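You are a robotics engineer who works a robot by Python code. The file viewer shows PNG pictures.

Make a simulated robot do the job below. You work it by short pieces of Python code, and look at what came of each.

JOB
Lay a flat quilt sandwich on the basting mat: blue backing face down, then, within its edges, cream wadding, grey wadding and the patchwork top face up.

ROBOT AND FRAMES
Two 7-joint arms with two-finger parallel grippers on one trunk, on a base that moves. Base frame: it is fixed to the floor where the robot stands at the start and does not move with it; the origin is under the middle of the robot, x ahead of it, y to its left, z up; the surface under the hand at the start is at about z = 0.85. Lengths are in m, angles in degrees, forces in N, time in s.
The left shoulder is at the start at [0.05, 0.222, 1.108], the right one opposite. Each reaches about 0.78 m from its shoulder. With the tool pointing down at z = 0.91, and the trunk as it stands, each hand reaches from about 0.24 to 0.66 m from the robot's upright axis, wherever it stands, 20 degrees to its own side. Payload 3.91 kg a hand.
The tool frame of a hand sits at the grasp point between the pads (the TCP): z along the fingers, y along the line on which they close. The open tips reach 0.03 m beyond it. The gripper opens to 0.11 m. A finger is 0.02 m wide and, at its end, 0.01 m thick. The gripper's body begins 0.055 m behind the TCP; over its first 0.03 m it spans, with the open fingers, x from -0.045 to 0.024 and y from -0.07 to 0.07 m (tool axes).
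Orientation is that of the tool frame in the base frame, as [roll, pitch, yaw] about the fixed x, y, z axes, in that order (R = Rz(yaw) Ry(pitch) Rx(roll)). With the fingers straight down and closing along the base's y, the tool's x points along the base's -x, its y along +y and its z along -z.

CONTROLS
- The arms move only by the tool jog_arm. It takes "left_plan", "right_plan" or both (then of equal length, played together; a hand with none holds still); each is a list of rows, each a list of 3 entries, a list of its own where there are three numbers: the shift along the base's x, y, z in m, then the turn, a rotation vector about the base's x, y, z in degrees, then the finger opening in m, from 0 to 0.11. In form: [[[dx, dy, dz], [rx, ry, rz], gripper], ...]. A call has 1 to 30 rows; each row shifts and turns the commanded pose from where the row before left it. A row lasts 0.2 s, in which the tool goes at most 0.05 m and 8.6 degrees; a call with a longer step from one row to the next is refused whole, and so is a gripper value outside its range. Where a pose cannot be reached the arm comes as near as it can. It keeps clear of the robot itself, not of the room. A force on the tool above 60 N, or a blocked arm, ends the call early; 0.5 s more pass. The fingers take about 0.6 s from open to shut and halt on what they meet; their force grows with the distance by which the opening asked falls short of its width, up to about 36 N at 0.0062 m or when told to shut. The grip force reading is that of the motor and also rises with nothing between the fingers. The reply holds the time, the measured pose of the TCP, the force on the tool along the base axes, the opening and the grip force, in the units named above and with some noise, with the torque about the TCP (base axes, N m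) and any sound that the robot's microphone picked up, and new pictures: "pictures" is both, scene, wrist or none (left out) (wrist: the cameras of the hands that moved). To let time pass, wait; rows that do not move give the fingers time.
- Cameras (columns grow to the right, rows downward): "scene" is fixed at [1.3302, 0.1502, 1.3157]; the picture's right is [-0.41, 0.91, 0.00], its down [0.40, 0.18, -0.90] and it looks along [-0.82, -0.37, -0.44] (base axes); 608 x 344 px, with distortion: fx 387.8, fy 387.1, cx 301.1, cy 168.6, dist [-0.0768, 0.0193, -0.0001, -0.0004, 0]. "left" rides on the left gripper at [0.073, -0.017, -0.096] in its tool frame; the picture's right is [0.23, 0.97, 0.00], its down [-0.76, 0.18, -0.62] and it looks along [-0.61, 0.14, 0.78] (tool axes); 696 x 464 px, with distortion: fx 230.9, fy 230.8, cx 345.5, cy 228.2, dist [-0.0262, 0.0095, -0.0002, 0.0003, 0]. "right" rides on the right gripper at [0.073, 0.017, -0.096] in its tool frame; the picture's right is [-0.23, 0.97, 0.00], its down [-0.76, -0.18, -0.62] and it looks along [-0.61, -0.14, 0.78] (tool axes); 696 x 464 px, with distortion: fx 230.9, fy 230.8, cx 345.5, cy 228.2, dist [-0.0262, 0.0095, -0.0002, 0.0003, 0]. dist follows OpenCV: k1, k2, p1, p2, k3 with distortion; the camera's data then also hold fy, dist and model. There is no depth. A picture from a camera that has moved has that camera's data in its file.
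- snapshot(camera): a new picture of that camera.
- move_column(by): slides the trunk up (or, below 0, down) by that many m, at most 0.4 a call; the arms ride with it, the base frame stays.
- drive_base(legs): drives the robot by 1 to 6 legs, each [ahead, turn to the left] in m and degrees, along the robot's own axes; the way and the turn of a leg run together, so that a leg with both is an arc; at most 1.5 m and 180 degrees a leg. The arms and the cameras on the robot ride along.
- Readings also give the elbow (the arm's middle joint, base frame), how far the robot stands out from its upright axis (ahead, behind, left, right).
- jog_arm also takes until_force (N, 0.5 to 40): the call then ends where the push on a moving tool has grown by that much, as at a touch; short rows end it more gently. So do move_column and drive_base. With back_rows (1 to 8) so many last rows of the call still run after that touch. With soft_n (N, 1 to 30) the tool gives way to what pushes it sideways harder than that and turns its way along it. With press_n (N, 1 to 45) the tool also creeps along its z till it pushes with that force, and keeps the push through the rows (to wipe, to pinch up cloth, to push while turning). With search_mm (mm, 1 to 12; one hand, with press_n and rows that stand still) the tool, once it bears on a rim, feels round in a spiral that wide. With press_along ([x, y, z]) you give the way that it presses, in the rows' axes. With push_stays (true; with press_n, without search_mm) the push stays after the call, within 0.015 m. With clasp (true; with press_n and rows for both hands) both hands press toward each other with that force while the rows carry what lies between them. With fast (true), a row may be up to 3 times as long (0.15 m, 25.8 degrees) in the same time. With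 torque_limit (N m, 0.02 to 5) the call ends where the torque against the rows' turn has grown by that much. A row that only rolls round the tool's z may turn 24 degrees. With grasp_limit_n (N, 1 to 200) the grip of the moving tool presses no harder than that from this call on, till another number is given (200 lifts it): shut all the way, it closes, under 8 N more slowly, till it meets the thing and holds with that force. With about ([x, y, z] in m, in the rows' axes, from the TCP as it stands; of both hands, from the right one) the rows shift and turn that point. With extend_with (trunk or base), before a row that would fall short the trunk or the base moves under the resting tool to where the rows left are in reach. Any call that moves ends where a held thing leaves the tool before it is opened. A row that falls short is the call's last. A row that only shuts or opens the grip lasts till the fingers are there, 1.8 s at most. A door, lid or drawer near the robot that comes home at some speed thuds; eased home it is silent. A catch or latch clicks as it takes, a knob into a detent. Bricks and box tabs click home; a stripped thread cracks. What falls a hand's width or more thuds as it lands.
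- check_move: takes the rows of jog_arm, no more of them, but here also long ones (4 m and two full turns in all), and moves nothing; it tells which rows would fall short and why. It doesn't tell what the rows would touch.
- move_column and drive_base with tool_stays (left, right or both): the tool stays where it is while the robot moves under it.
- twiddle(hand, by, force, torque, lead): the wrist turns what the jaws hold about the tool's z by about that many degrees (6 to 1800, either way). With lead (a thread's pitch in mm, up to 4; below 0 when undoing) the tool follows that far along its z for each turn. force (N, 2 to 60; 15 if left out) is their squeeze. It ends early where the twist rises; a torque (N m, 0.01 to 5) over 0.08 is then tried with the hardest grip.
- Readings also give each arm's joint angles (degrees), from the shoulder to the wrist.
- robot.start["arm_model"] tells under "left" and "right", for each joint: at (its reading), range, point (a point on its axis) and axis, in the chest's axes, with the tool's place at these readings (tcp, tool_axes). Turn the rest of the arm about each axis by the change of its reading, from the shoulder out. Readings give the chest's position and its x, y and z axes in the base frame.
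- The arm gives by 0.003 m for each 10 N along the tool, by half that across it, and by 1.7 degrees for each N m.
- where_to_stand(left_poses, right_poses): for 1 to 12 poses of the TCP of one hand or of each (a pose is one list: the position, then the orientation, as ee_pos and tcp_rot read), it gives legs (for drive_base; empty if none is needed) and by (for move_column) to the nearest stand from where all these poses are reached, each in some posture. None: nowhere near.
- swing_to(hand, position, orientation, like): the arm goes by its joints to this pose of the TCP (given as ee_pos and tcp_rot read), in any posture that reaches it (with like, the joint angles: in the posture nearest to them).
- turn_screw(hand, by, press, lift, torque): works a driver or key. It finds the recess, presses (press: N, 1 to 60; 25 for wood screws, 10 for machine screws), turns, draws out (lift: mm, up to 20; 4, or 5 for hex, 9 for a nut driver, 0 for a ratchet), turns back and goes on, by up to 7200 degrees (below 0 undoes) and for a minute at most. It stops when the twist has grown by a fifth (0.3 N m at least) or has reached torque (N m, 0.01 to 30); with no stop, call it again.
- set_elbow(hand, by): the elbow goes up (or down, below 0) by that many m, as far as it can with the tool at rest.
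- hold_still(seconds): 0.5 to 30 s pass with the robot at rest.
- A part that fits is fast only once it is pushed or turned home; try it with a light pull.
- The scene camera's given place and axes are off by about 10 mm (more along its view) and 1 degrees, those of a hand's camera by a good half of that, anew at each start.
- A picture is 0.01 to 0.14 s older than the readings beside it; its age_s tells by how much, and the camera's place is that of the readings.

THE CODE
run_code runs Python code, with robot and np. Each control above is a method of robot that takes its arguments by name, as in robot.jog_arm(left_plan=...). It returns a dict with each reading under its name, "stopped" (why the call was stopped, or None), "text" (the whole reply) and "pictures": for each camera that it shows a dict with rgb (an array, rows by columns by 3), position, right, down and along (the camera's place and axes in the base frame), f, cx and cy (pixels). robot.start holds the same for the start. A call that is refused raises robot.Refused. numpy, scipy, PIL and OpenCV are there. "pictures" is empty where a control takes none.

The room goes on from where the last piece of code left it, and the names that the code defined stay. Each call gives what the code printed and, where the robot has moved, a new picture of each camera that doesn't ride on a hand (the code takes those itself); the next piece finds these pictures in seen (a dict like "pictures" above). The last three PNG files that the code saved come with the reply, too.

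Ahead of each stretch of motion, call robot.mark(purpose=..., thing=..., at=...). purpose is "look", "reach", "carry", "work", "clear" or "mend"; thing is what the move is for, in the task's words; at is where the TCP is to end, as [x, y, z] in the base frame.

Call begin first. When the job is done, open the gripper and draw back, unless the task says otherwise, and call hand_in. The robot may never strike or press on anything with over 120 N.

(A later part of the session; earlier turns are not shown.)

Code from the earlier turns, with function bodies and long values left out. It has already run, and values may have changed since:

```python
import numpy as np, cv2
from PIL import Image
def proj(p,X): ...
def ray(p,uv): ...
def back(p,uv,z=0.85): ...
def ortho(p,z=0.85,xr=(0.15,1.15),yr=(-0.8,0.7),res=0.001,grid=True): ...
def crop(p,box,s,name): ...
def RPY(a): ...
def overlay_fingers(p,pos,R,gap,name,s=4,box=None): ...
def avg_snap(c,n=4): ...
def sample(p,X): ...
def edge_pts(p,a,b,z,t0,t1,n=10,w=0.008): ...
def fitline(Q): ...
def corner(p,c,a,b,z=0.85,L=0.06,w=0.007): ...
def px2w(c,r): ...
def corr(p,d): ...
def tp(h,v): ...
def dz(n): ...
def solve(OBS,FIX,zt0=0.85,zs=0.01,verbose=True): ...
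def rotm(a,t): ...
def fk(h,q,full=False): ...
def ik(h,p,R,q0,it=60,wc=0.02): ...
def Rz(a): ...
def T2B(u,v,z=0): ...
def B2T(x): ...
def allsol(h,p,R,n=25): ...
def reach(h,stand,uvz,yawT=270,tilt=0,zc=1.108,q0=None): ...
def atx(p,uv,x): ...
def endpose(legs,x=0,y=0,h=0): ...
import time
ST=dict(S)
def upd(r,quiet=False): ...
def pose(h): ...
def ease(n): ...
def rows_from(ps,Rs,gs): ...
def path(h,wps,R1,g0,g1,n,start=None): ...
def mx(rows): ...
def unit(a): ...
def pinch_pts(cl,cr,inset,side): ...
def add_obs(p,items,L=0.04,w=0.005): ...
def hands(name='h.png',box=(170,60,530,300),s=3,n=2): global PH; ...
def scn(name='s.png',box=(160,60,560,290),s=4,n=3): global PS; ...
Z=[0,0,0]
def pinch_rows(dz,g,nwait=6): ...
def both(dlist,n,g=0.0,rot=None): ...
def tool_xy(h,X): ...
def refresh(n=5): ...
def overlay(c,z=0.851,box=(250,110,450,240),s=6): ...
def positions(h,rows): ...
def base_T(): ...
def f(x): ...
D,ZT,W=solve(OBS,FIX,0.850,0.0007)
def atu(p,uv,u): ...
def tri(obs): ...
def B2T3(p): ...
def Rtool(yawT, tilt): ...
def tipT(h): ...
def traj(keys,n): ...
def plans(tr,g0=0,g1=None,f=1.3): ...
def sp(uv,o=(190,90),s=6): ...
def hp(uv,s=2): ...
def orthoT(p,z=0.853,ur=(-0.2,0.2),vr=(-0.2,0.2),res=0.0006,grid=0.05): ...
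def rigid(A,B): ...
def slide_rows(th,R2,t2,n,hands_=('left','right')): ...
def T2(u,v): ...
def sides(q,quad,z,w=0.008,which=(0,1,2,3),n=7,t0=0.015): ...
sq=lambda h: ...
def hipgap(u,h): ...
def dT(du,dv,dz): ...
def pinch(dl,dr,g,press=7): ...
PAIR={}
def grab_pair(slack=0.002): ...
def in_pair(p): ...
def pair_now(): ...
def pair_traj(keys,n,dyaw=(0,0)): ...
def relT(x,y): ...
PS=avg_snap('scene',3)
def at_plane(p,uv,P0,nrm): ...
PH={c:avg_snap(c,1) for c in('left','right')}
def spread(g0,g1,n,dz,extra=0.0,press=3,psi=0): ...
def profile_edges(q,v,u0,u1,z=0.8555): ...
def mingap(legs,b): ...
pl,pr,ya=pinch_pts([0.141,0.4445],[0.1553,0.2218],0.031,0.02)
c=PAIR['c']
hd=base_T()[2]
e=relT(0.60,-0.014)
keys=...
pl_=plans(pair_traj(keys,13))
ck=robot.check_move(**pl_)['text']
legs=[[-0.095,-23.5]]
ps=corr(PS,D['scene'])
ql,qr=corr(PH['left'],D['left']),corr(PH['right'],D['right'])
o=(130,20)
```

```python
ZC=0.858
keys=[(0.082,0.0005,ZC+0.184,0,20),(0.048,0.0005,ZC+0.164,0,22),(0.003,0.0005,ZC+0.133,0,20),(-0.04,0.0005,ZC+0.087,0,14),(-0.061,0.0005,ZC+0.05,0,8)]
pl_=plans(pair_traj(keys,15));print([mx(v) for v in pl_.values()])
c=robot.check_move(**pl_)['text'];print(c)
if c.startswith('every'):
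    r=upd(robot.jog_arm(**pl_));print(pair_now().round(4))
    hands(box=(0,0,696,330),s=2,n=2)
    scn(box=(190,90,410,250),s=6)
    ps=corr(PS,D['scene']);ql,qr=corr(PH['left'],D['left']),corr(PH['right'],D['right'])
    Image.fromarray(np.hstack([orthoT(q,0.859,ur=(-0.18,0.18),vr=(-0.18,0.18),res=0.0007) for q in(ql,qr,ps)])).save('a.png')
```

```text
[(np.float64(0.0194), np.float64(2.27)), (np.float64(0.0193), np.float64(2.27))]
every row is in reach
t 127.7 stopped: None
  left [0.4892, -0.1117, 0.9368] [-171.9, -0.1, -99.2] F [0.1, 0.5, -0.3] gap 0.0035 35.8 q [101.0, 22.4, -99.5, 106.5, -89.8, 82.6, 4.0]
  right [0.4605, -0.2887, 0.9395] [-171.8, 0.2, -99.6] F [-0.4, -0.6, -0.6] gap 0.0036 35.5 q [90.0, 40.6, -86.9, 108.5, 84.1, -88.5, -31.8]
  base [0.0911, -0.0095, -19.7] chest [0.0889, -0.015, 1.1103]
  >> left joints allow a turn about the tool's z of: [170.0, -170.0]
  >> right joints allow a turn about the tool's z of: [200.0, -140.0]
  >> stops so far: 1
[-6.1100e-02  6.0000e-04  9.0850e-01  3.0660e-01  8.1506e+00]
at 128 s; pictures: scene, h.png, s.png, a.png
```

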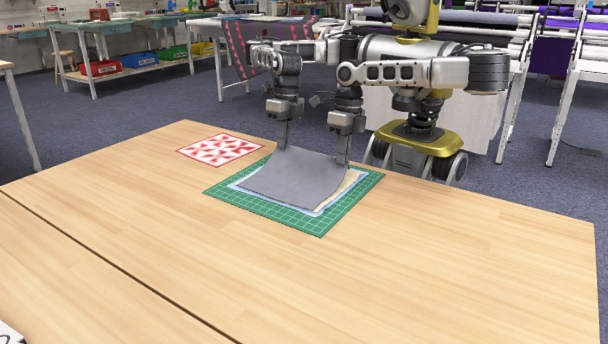

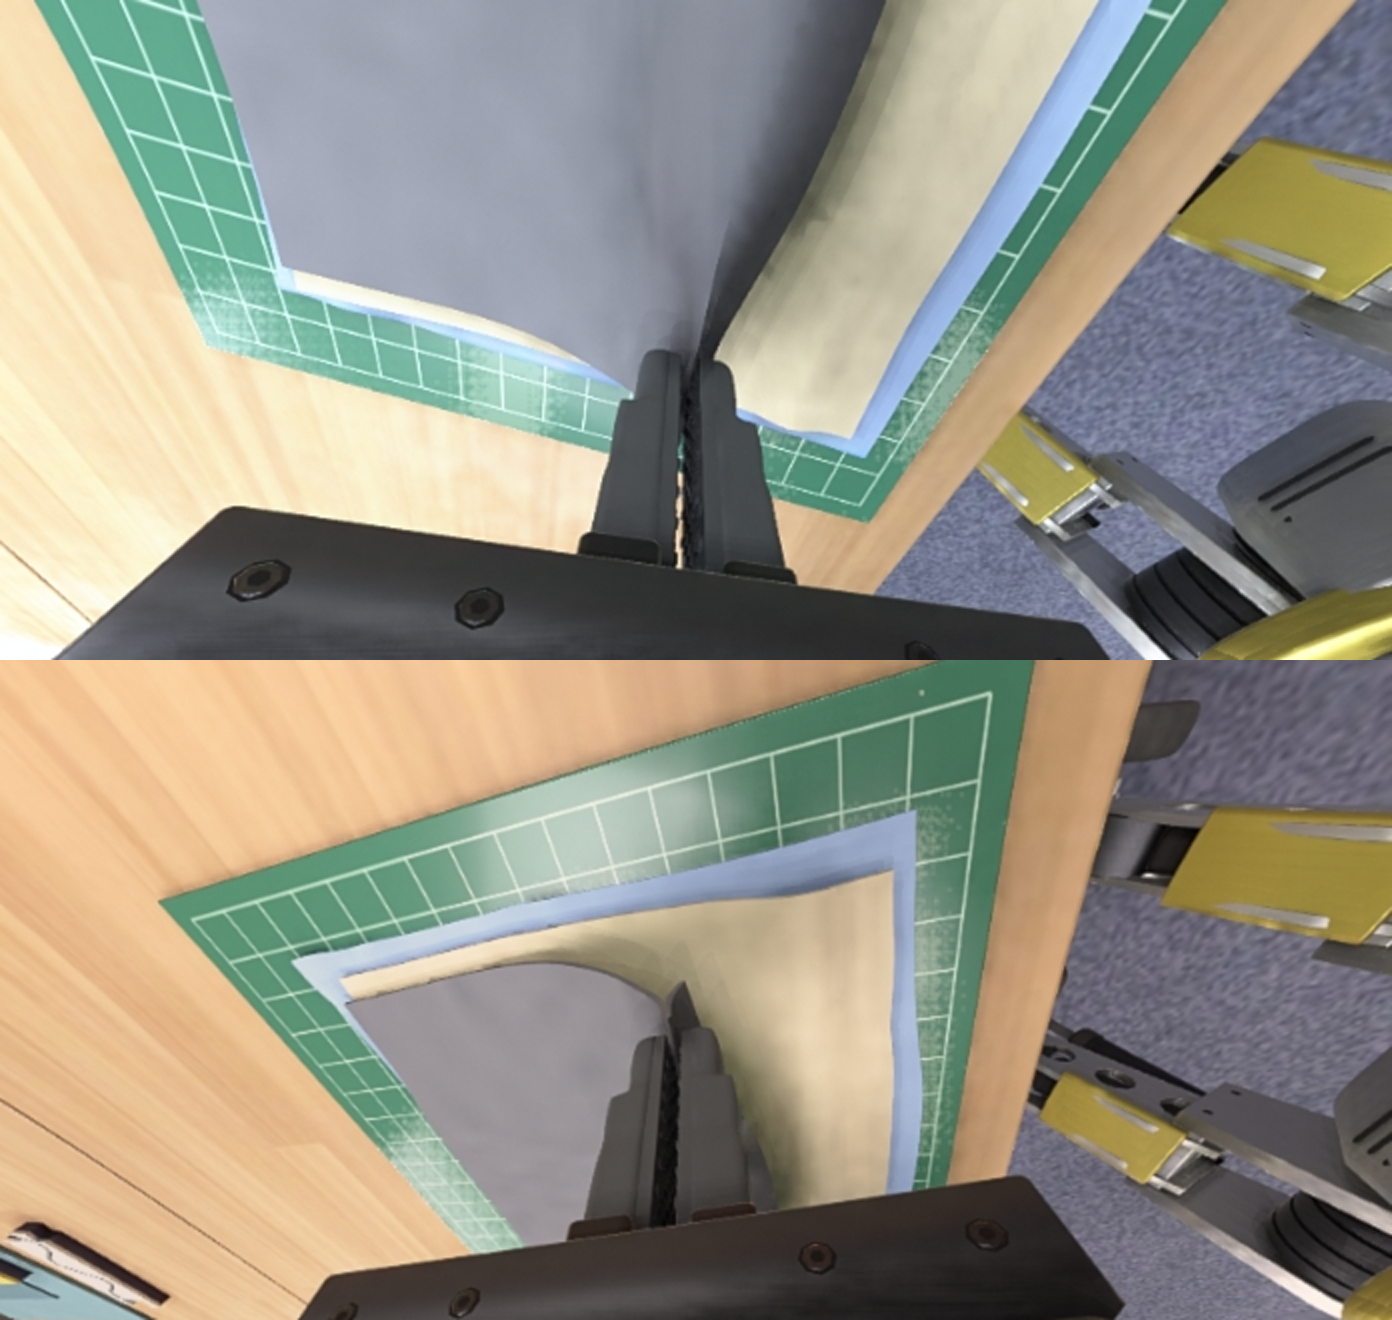

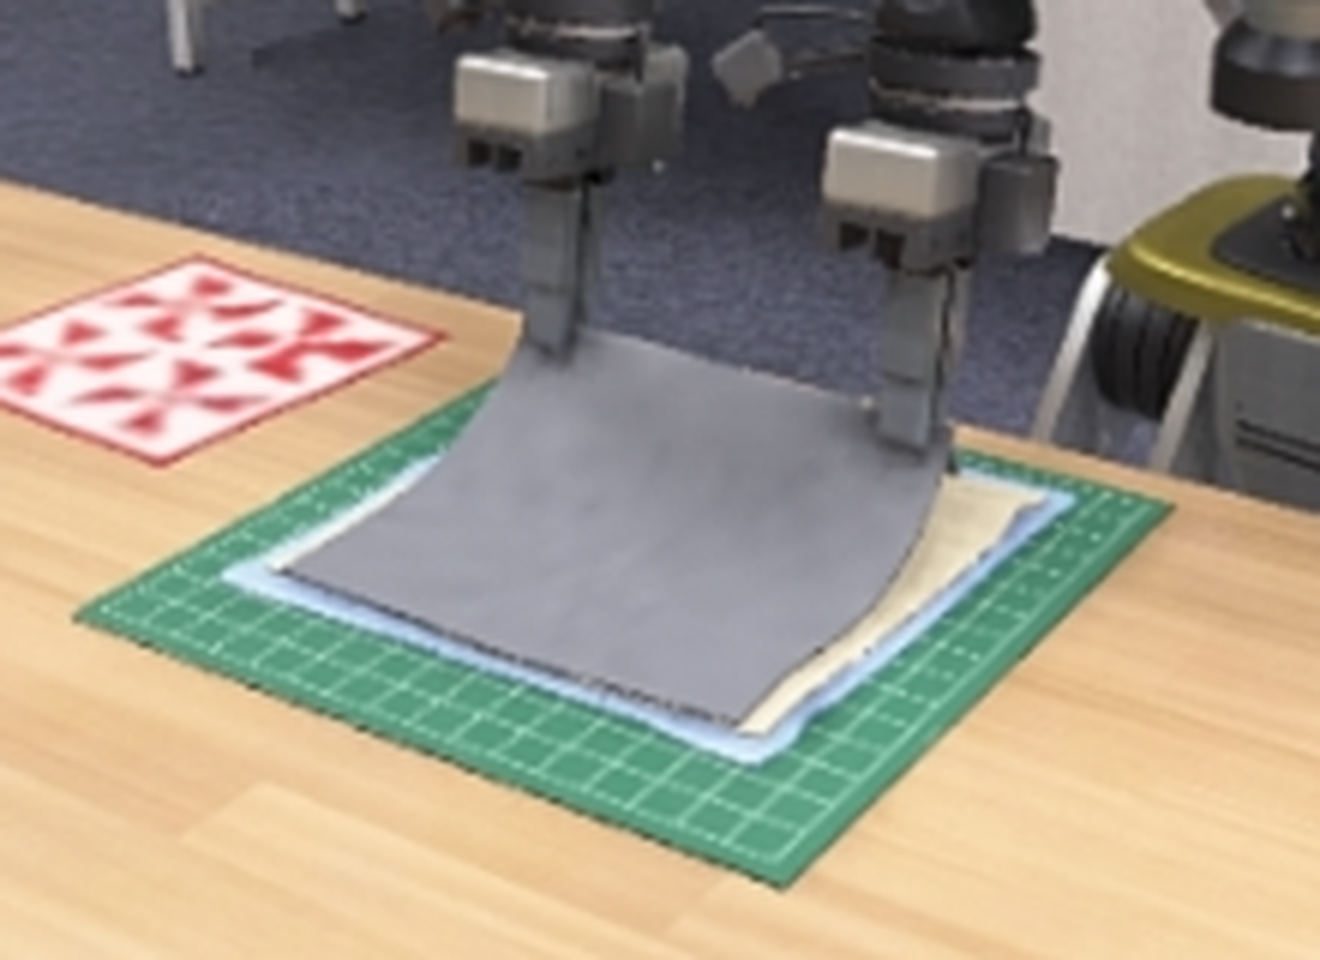

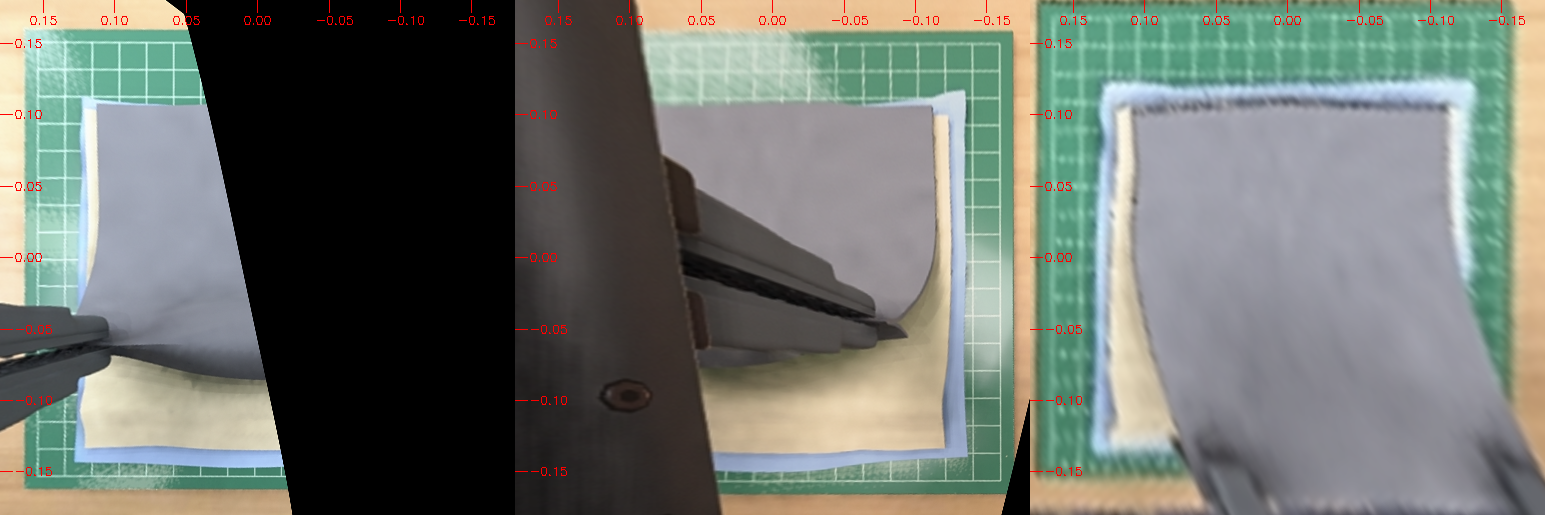

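```python
keys=[(-0.075,0.0005,ZC+0.034,0,3),(-0.0815,0.0005,ZC+0.021,0,-2),(-0.082,0.0005,ZC+0.007,0,-2)]
r=upd(robot.jog_arm(**plans(pair_traj(keys,6))));print(pair_now().round(4))
hands(box=(0,0,696,330),s=2,n=2)
scn(box=(190,90,410,250),s=6)
ps=corr(PS,D['scene']);ql,qr=corr(PH['left'],D['left']),corr(PH['right'],D['right'])
Image.fromarray(np.hstack([orthoT(q,0.859,ur=(-0.18,0.18),vr=(-0.18,0.18),res=0.0007) for q in(ql,qr,ps)])).save('a.png')
```

```text
t 129.3 stopped: None
  left [0.4734, -0.1075, 0.8949] [178.1, -0.1, -99.5] F [-0.8, -0.2, 0.5] gap 0.0035 36.3 q [96.5, 22.2, -101.1, 103.1, -84.2, 80.2, -0.6]
  right [0.4434, -0.2873, 0.8937] [177.8, -0.1, -99.5] F [0.1, 0.8, 0.1] gap 0.0036 35.6 q [87.4, 38.6, -90.6, 103.7, 89.4, -89.7, -34.7]
  base [0.0911, -0.0095, -19.7] chest [0.088, -0.014, 1.1046]
  >> left joints allow a turn about the tool's z of: [170.0, -170.0]
  >> right joints allow a turn about the tool's z of: [200.0, -130.0]
  >> stops so far: 1
[-8.310e-02  6.000e-04  8.643e-01 -2.200e-02 -2.050e+00]
at 129 s; pictures: scene, h.png, s.png, a.png
```

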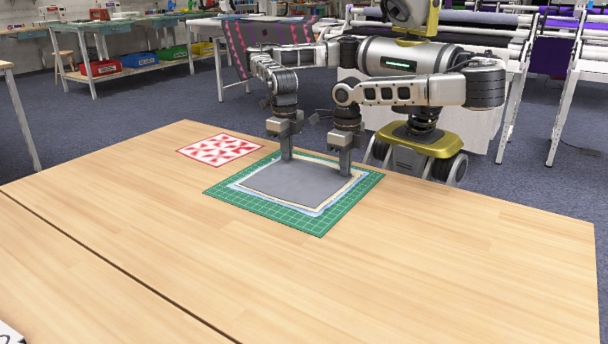

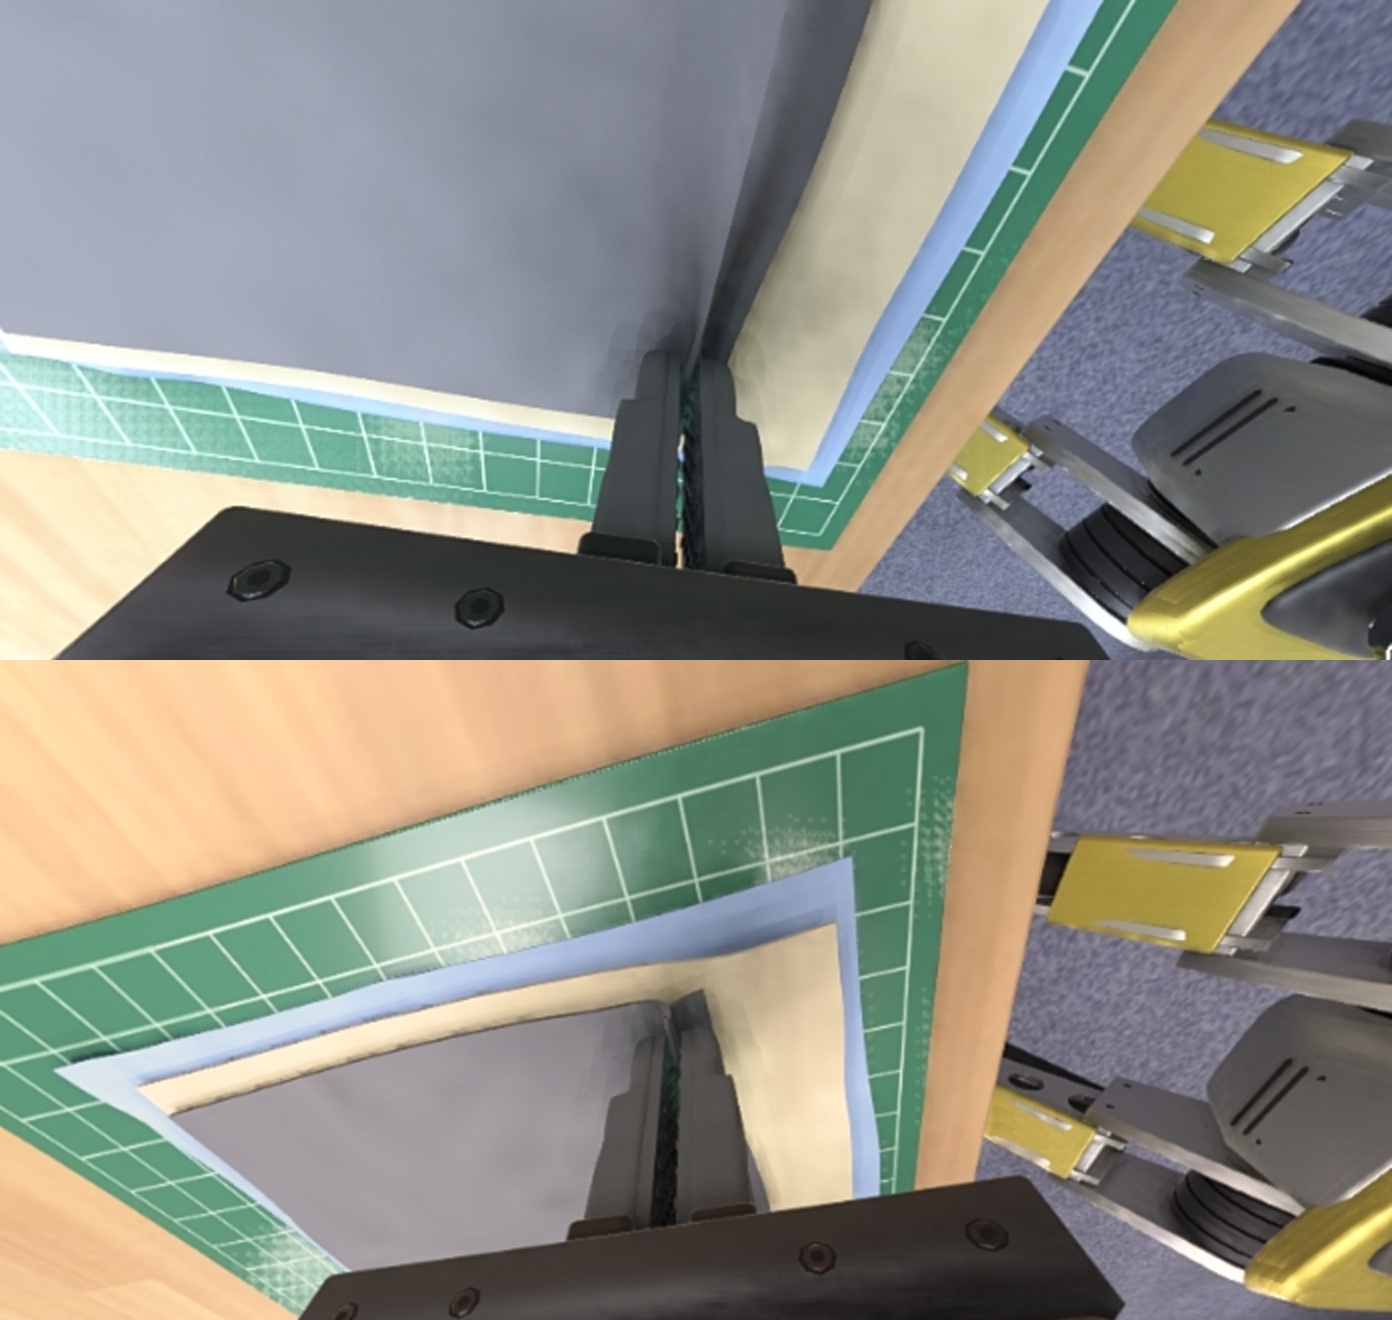

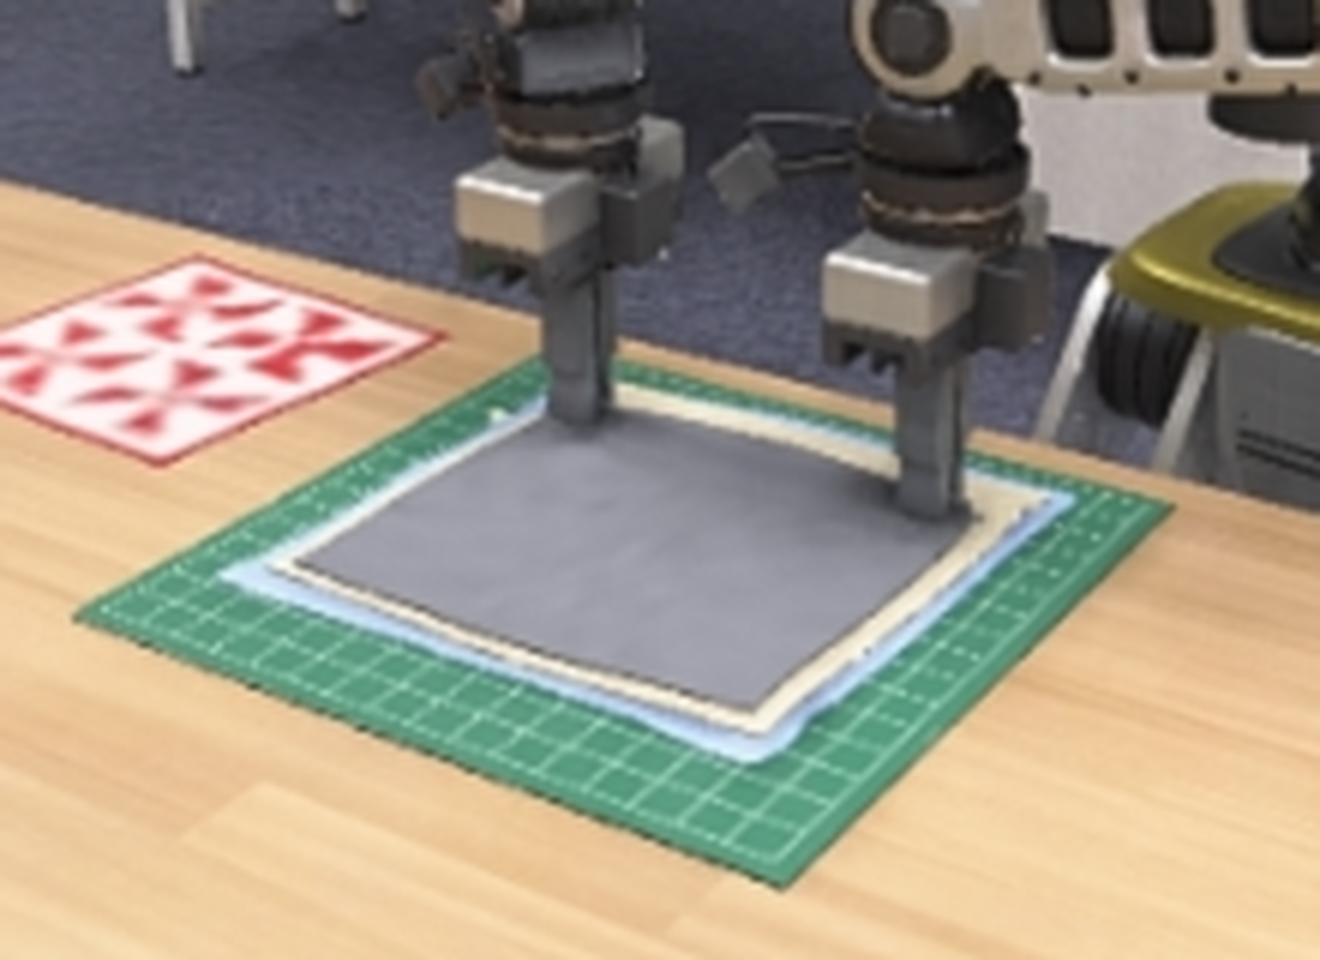

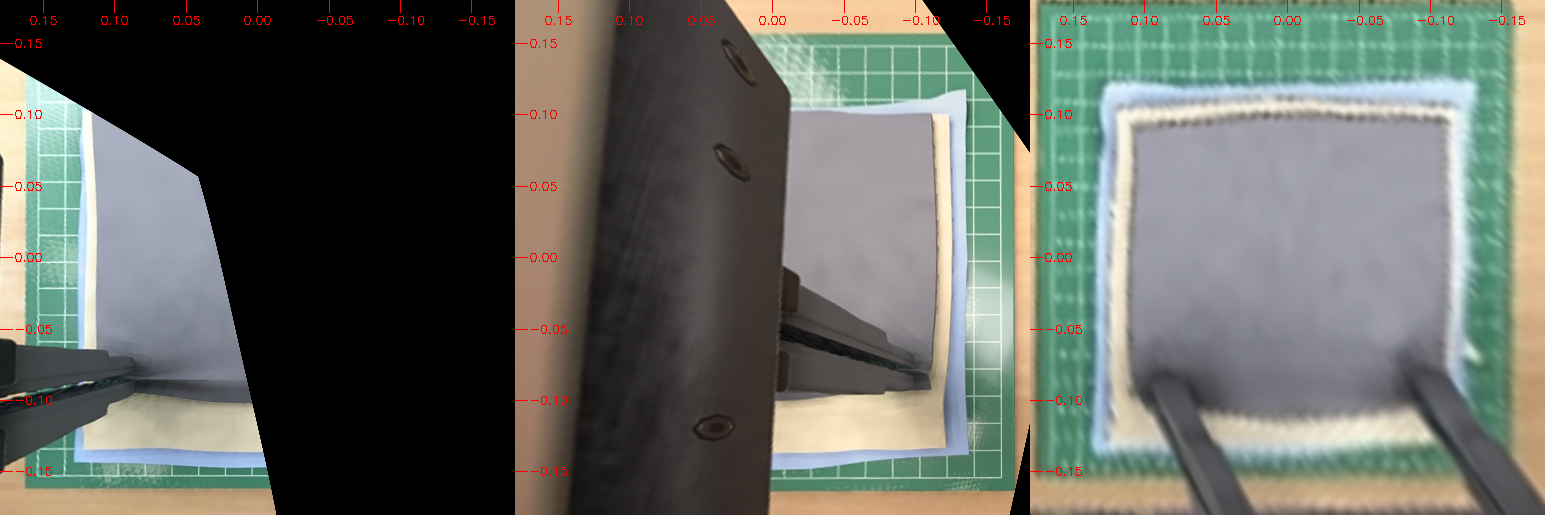

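```python
robot.mark(purpose='work',thing='grey wadding',at=T2B(-0.099,0.091,0.89).tolist())
r=spread(0.0035,0.035,7,(-0.002,-0.002),0.0,press=2.5)
print([tipT(h).round(4) for h in('left','right')])
hands(box=(0,0,696,330),s=2,n=2)
scn(box=(190,90,410,250),s=6)
ps=corr(PS,D['scene']);ql,qr=corr(PH['left'],D['left']),corr(PH['right'],D['right'])
Image.fromarray(np.hstack([orthoT(q,0.859,ur=(-0.18,0.18),vr=(-0.18,0.18),res=0.0007) for q in(ql,qr,ps)])).save('a.png')
```

```text
t 131.8 stopped: None
  left [0.4564, -0.104, 0.8913] [177.8, -0.5, -99.5] F [0.9, 0.3, 2.3] gap 0.0354 0.5 q [96.0, 22.5, -101.3, 106.3, -84.9, 79.4, 2.4]
  right [0.4285, -0.2851, 0.8899] [178.0, 0.1, -99.7] F [0.4, -0.1, 2.6] gap 0.035 0.1 q [86.8, 40.6, -90.6, 107.9, 88.6, -89.2, -32.3]
  base [0.0911, -0.0095, -19.7] chest [0.0879, -0.014, 1.1046]
  >> left joints allow a turn about the tool's z of: [170.0, -170.0]
  >> right joints allow a turn about the tool's z of: [200.0, -140.0]
  >> stops so far: 1
[array([-0.1006,  0.0922,  0.8613]), array([-0.0981, -0.0907,  0.8599])]
at 132 s; pictures: scene, h.png, s.png, a.png
```

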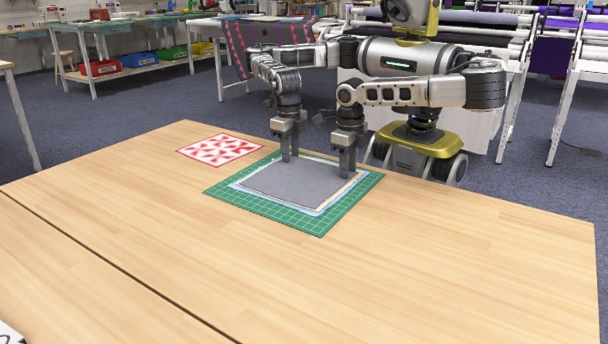

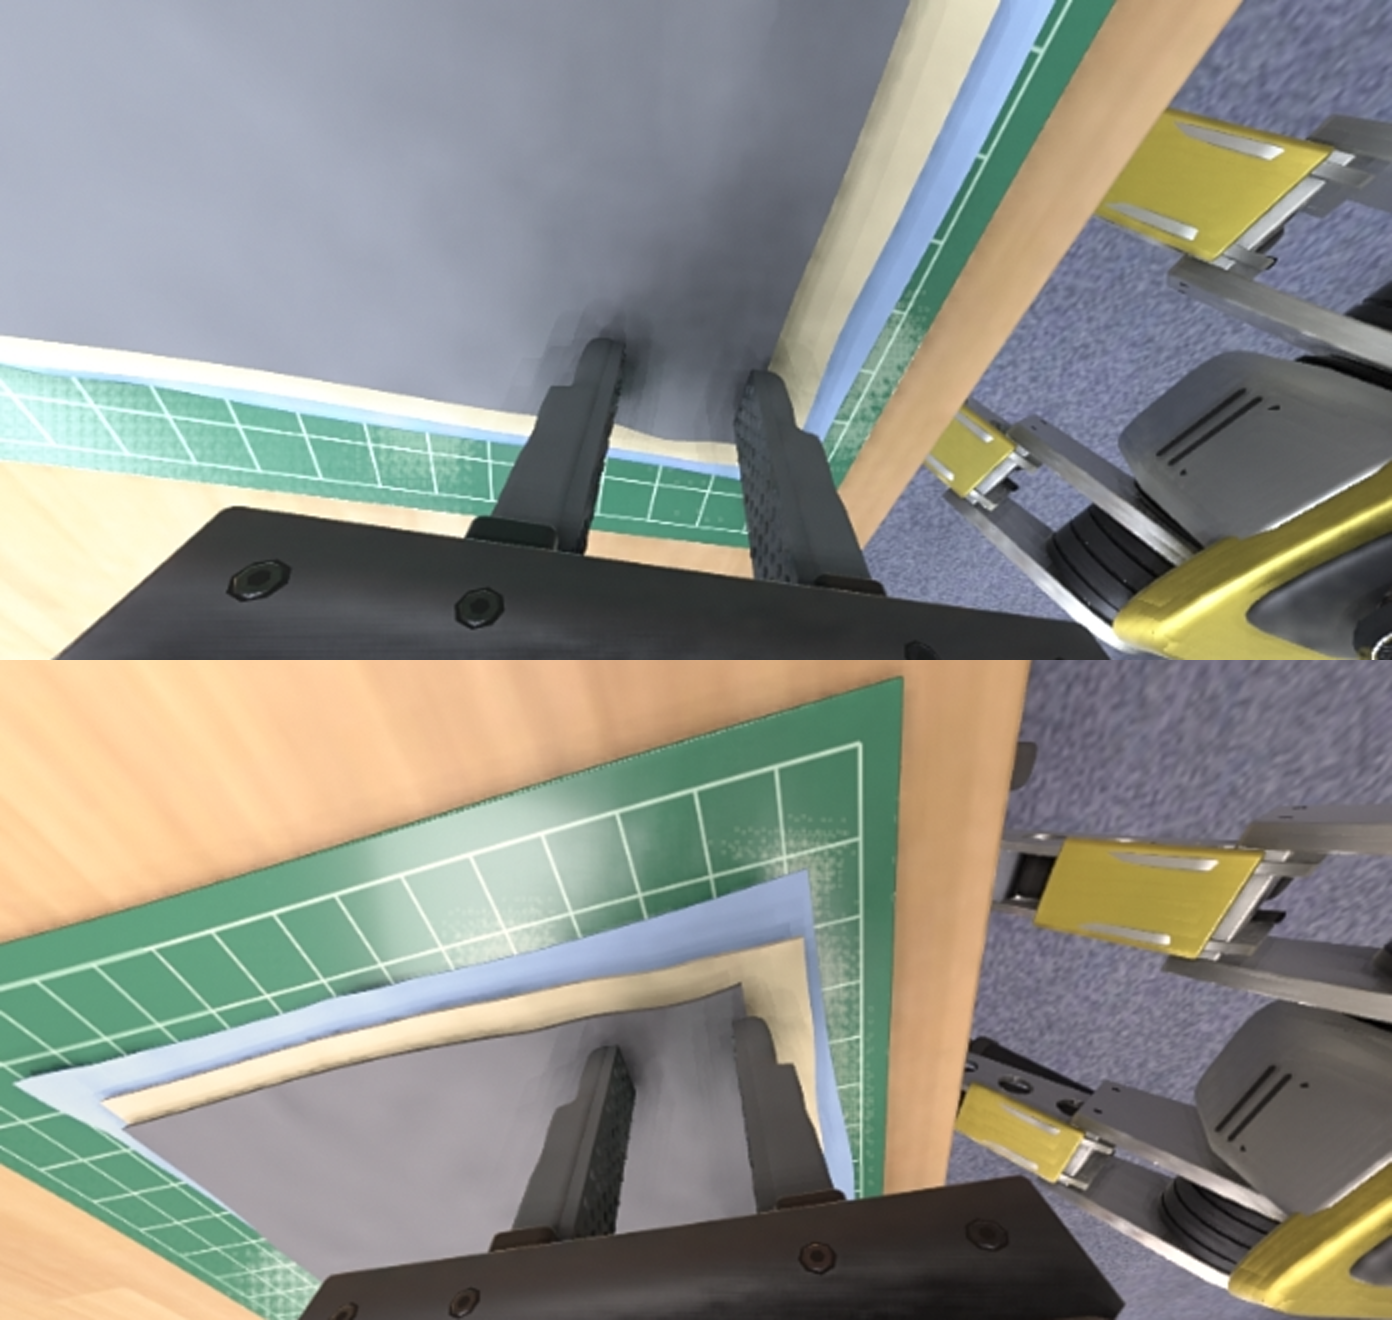

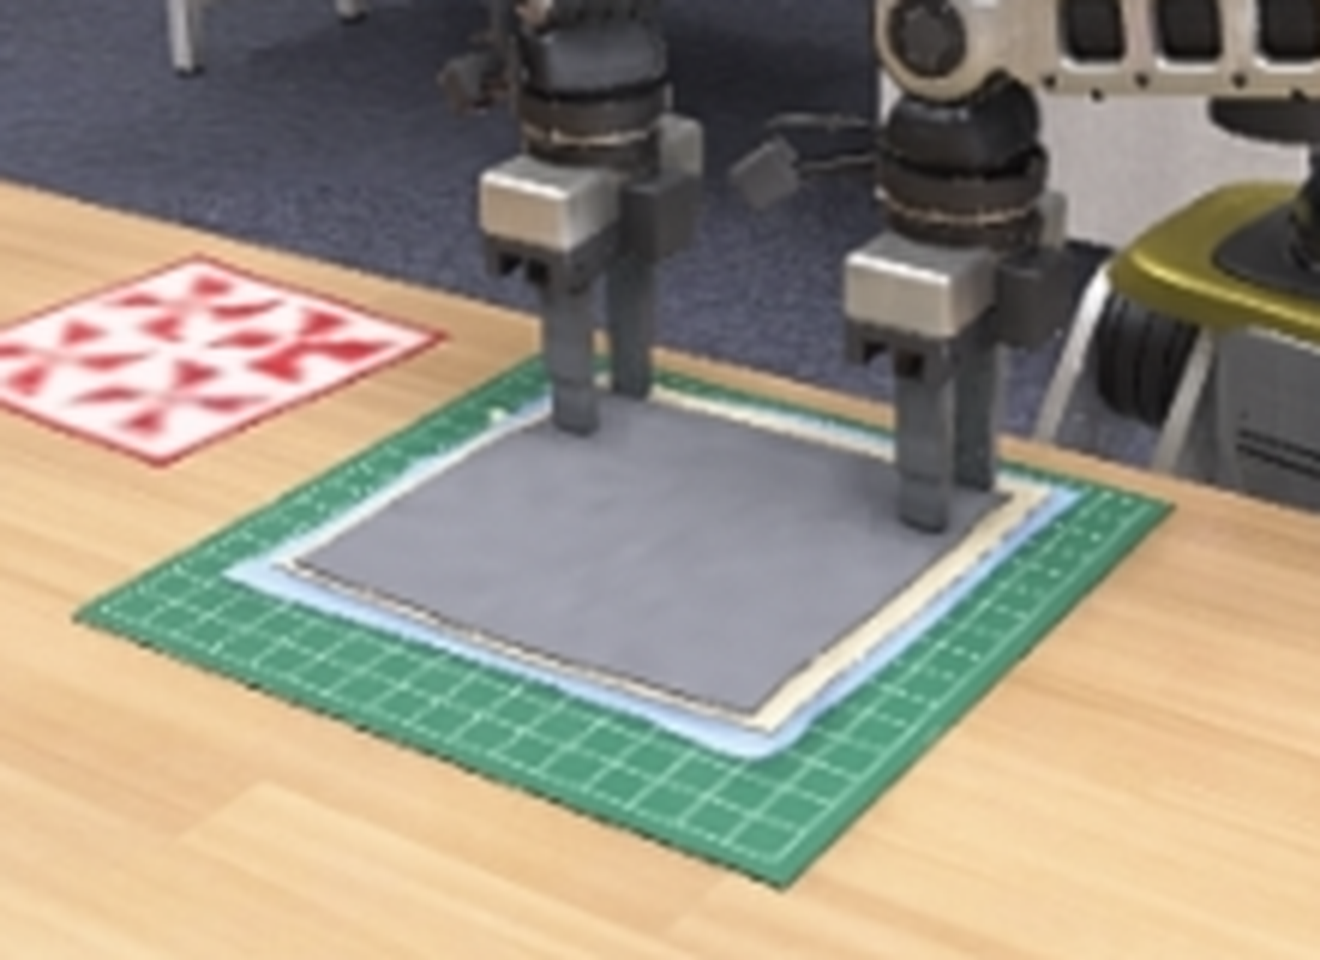

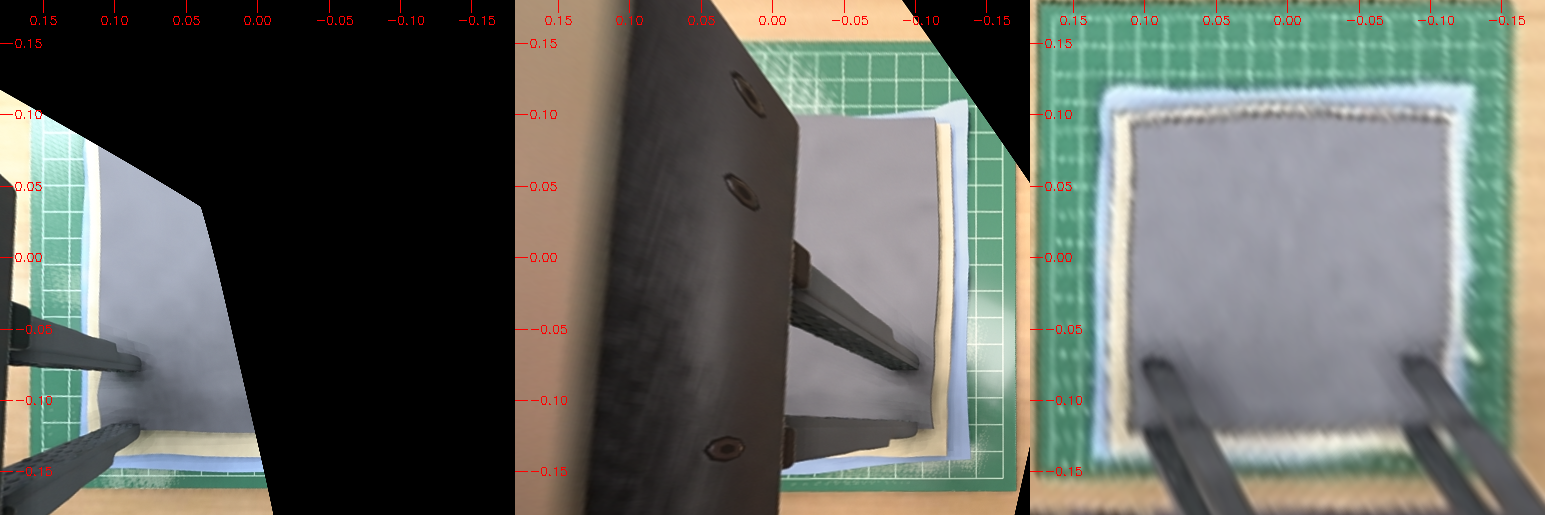

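```python
for s in(0.172,0.166,0.160,0.154):
    d=(0.183-s)/2
    print(s,robot.check_move(left_plan=[[dT(0,-d,0.05),Z,0.03]],right_plan=[[dT(0,d,0.05),Z,0.03]])['text'][:150])
tq=[B2T(W[f'top{i}']) for i in range(4)]
pl,pr,ya=pinch_pts(tq[0],tq[1],0.028,0.016);print(pl,pr,ya)
b0=base_T()
for legs in([[0.0,-33]],[[0.035,-30]],[[0.035,-35]],[[0.0,-30],[0.04,0]]):
    m,b=mingap(legs,b0);print(legs,round(m,3),np.round(b,3))
    o=[reach(h,b,(*p,0.882),270+ya,zc=1.11) for h,p in(('left',pl),('right',pr))]
    print('   ',*[f'| e={e:.3f} m={m:.0f} {q.round().astype(int).tolist()}' for q,e,m in o])
```

```text
0.172 every row is in reach
0.166 every row is in reach
0.16 every row is in reach
0.154 every row is in reach
[-0.12127337 -0.24107881] [-0.13555789 -0.40494569] -4.98196473668047
[[0.0, -33]] 0.084 [ -0.475   0.125 -43.2  ]
    | e=0.000 m=25 [90, 2, -98, 62, -86, 83, 8] | e=0.000 m=27 [84, 12, -85, 39, 83, -88, -102]
[[0.035, -30]] 0.056 [ -0.444   0.111 -40.2  ]
    | e=0.000 m=22 [91, -1, -99, 67, -86, 82, 13] | e=0.000 m=28 [86, 28, -90, 63, 87, -87, -90]
[[0.035, -35]] 0.052 [ -0.445   0.109 -45.2  ]
    | e=0.000 m=30 [91, 7, -100, 74, -86, 81, 17] | e=0.000 m=28 [85, 18, -89, 54, 86, -87, -94]
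[[0.0, -30], [0.04, 0]] 0.057 [ -0.445   0.1   -40.2  ]
    | e=0.000 m=24 [91, 1, -99, 71, -86, 82, 15] | e=0.000 m=28 [86, 28, -90, 65, 87, -87, -88]
at 132 s; pictures: scene
```

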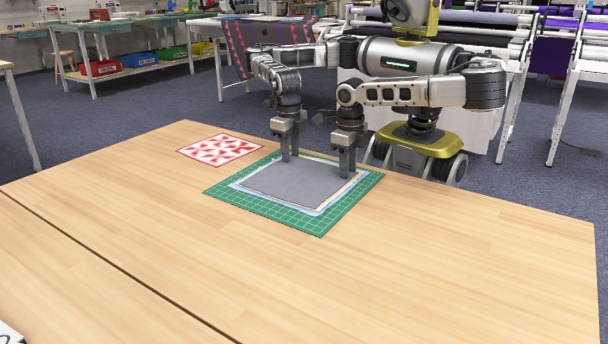

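```python
robot.mark(purpose='reach',thing='patchwork top',at=T2B(*pl,0.881).tolist())
l,rr=tipT('left'),tipT('right')
keys={'left':[(l[0],l[1],0.88,270,-2),(-0.07,0.06,0.935,279,0),(-0.01,-0.012,0.955,295,0)],'right':[(rr[0],rr[1],0.88,270,-2),(-0.045,-0.12,0.935,279,0),(0.062,-0.167,0.955,295,0)]}
pl_=plans(traj(keys,10),0.035);print([mx(v) for v in pl_.values()])
for k in pl_:
    for row in pl_[k][3:]: row[2]=0.03
c=robot.check_move(**pl_)['text'];print(c)
if c.startswith('every'):
    r=upd(robot.jog_arm(**pl_))
    hands(box=(0,0,696,330),s=2,n=2)
    scn(box=(190,90,410,250),s=6)
    ps=corr(PS,D['scene']);ql,qr=corr(PH['left'],D['left']),corr(PH['right'],D['right'])
    Image.fromarray(np.hstack([orthoT(q,0.858,ur=(-0.18,0.18),vr=(-0.18,0.18),res=0.0007) for q in(ql,qr,ps)])).save('a.png')
```

```text
[(np.float64(0.0253), np.float64(3.93)), (np.float64(0.0303), np.float64(3.83))]
every row is in reach
t 134.3 stopped: None
  left [0.5281, -0.2234, 0.9831] [179.9, 0.6, -74.7] F [-0.4, 0.3, -0.4] gap 0.0304 0.1 q [102.7, -1.0, -95.6, 63.0, -75.7, 91.3, 8.3]
  right [0.572, -0.3866, 0.9838] [179.6, -0.1, -74.2] F [-0.2, 0.8, 0.1] gap 0.03 0.1 q [96.2, 23.9, -86.2, 55.5, 90.9, -98.9, -93.3]
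  base [0.0911, -0.0095, -19.7] chest [0.0884, -0.0137, 1.1018]
  >> left joints allow a turn about the tool's z of: [180.0, -170.0]
  >> right joints allow a turn about the tool's z of: [260.0, -70.0]
  >> stops so far: 1
at 134 s; pictures: scene, h.png, s.png, a.png
```

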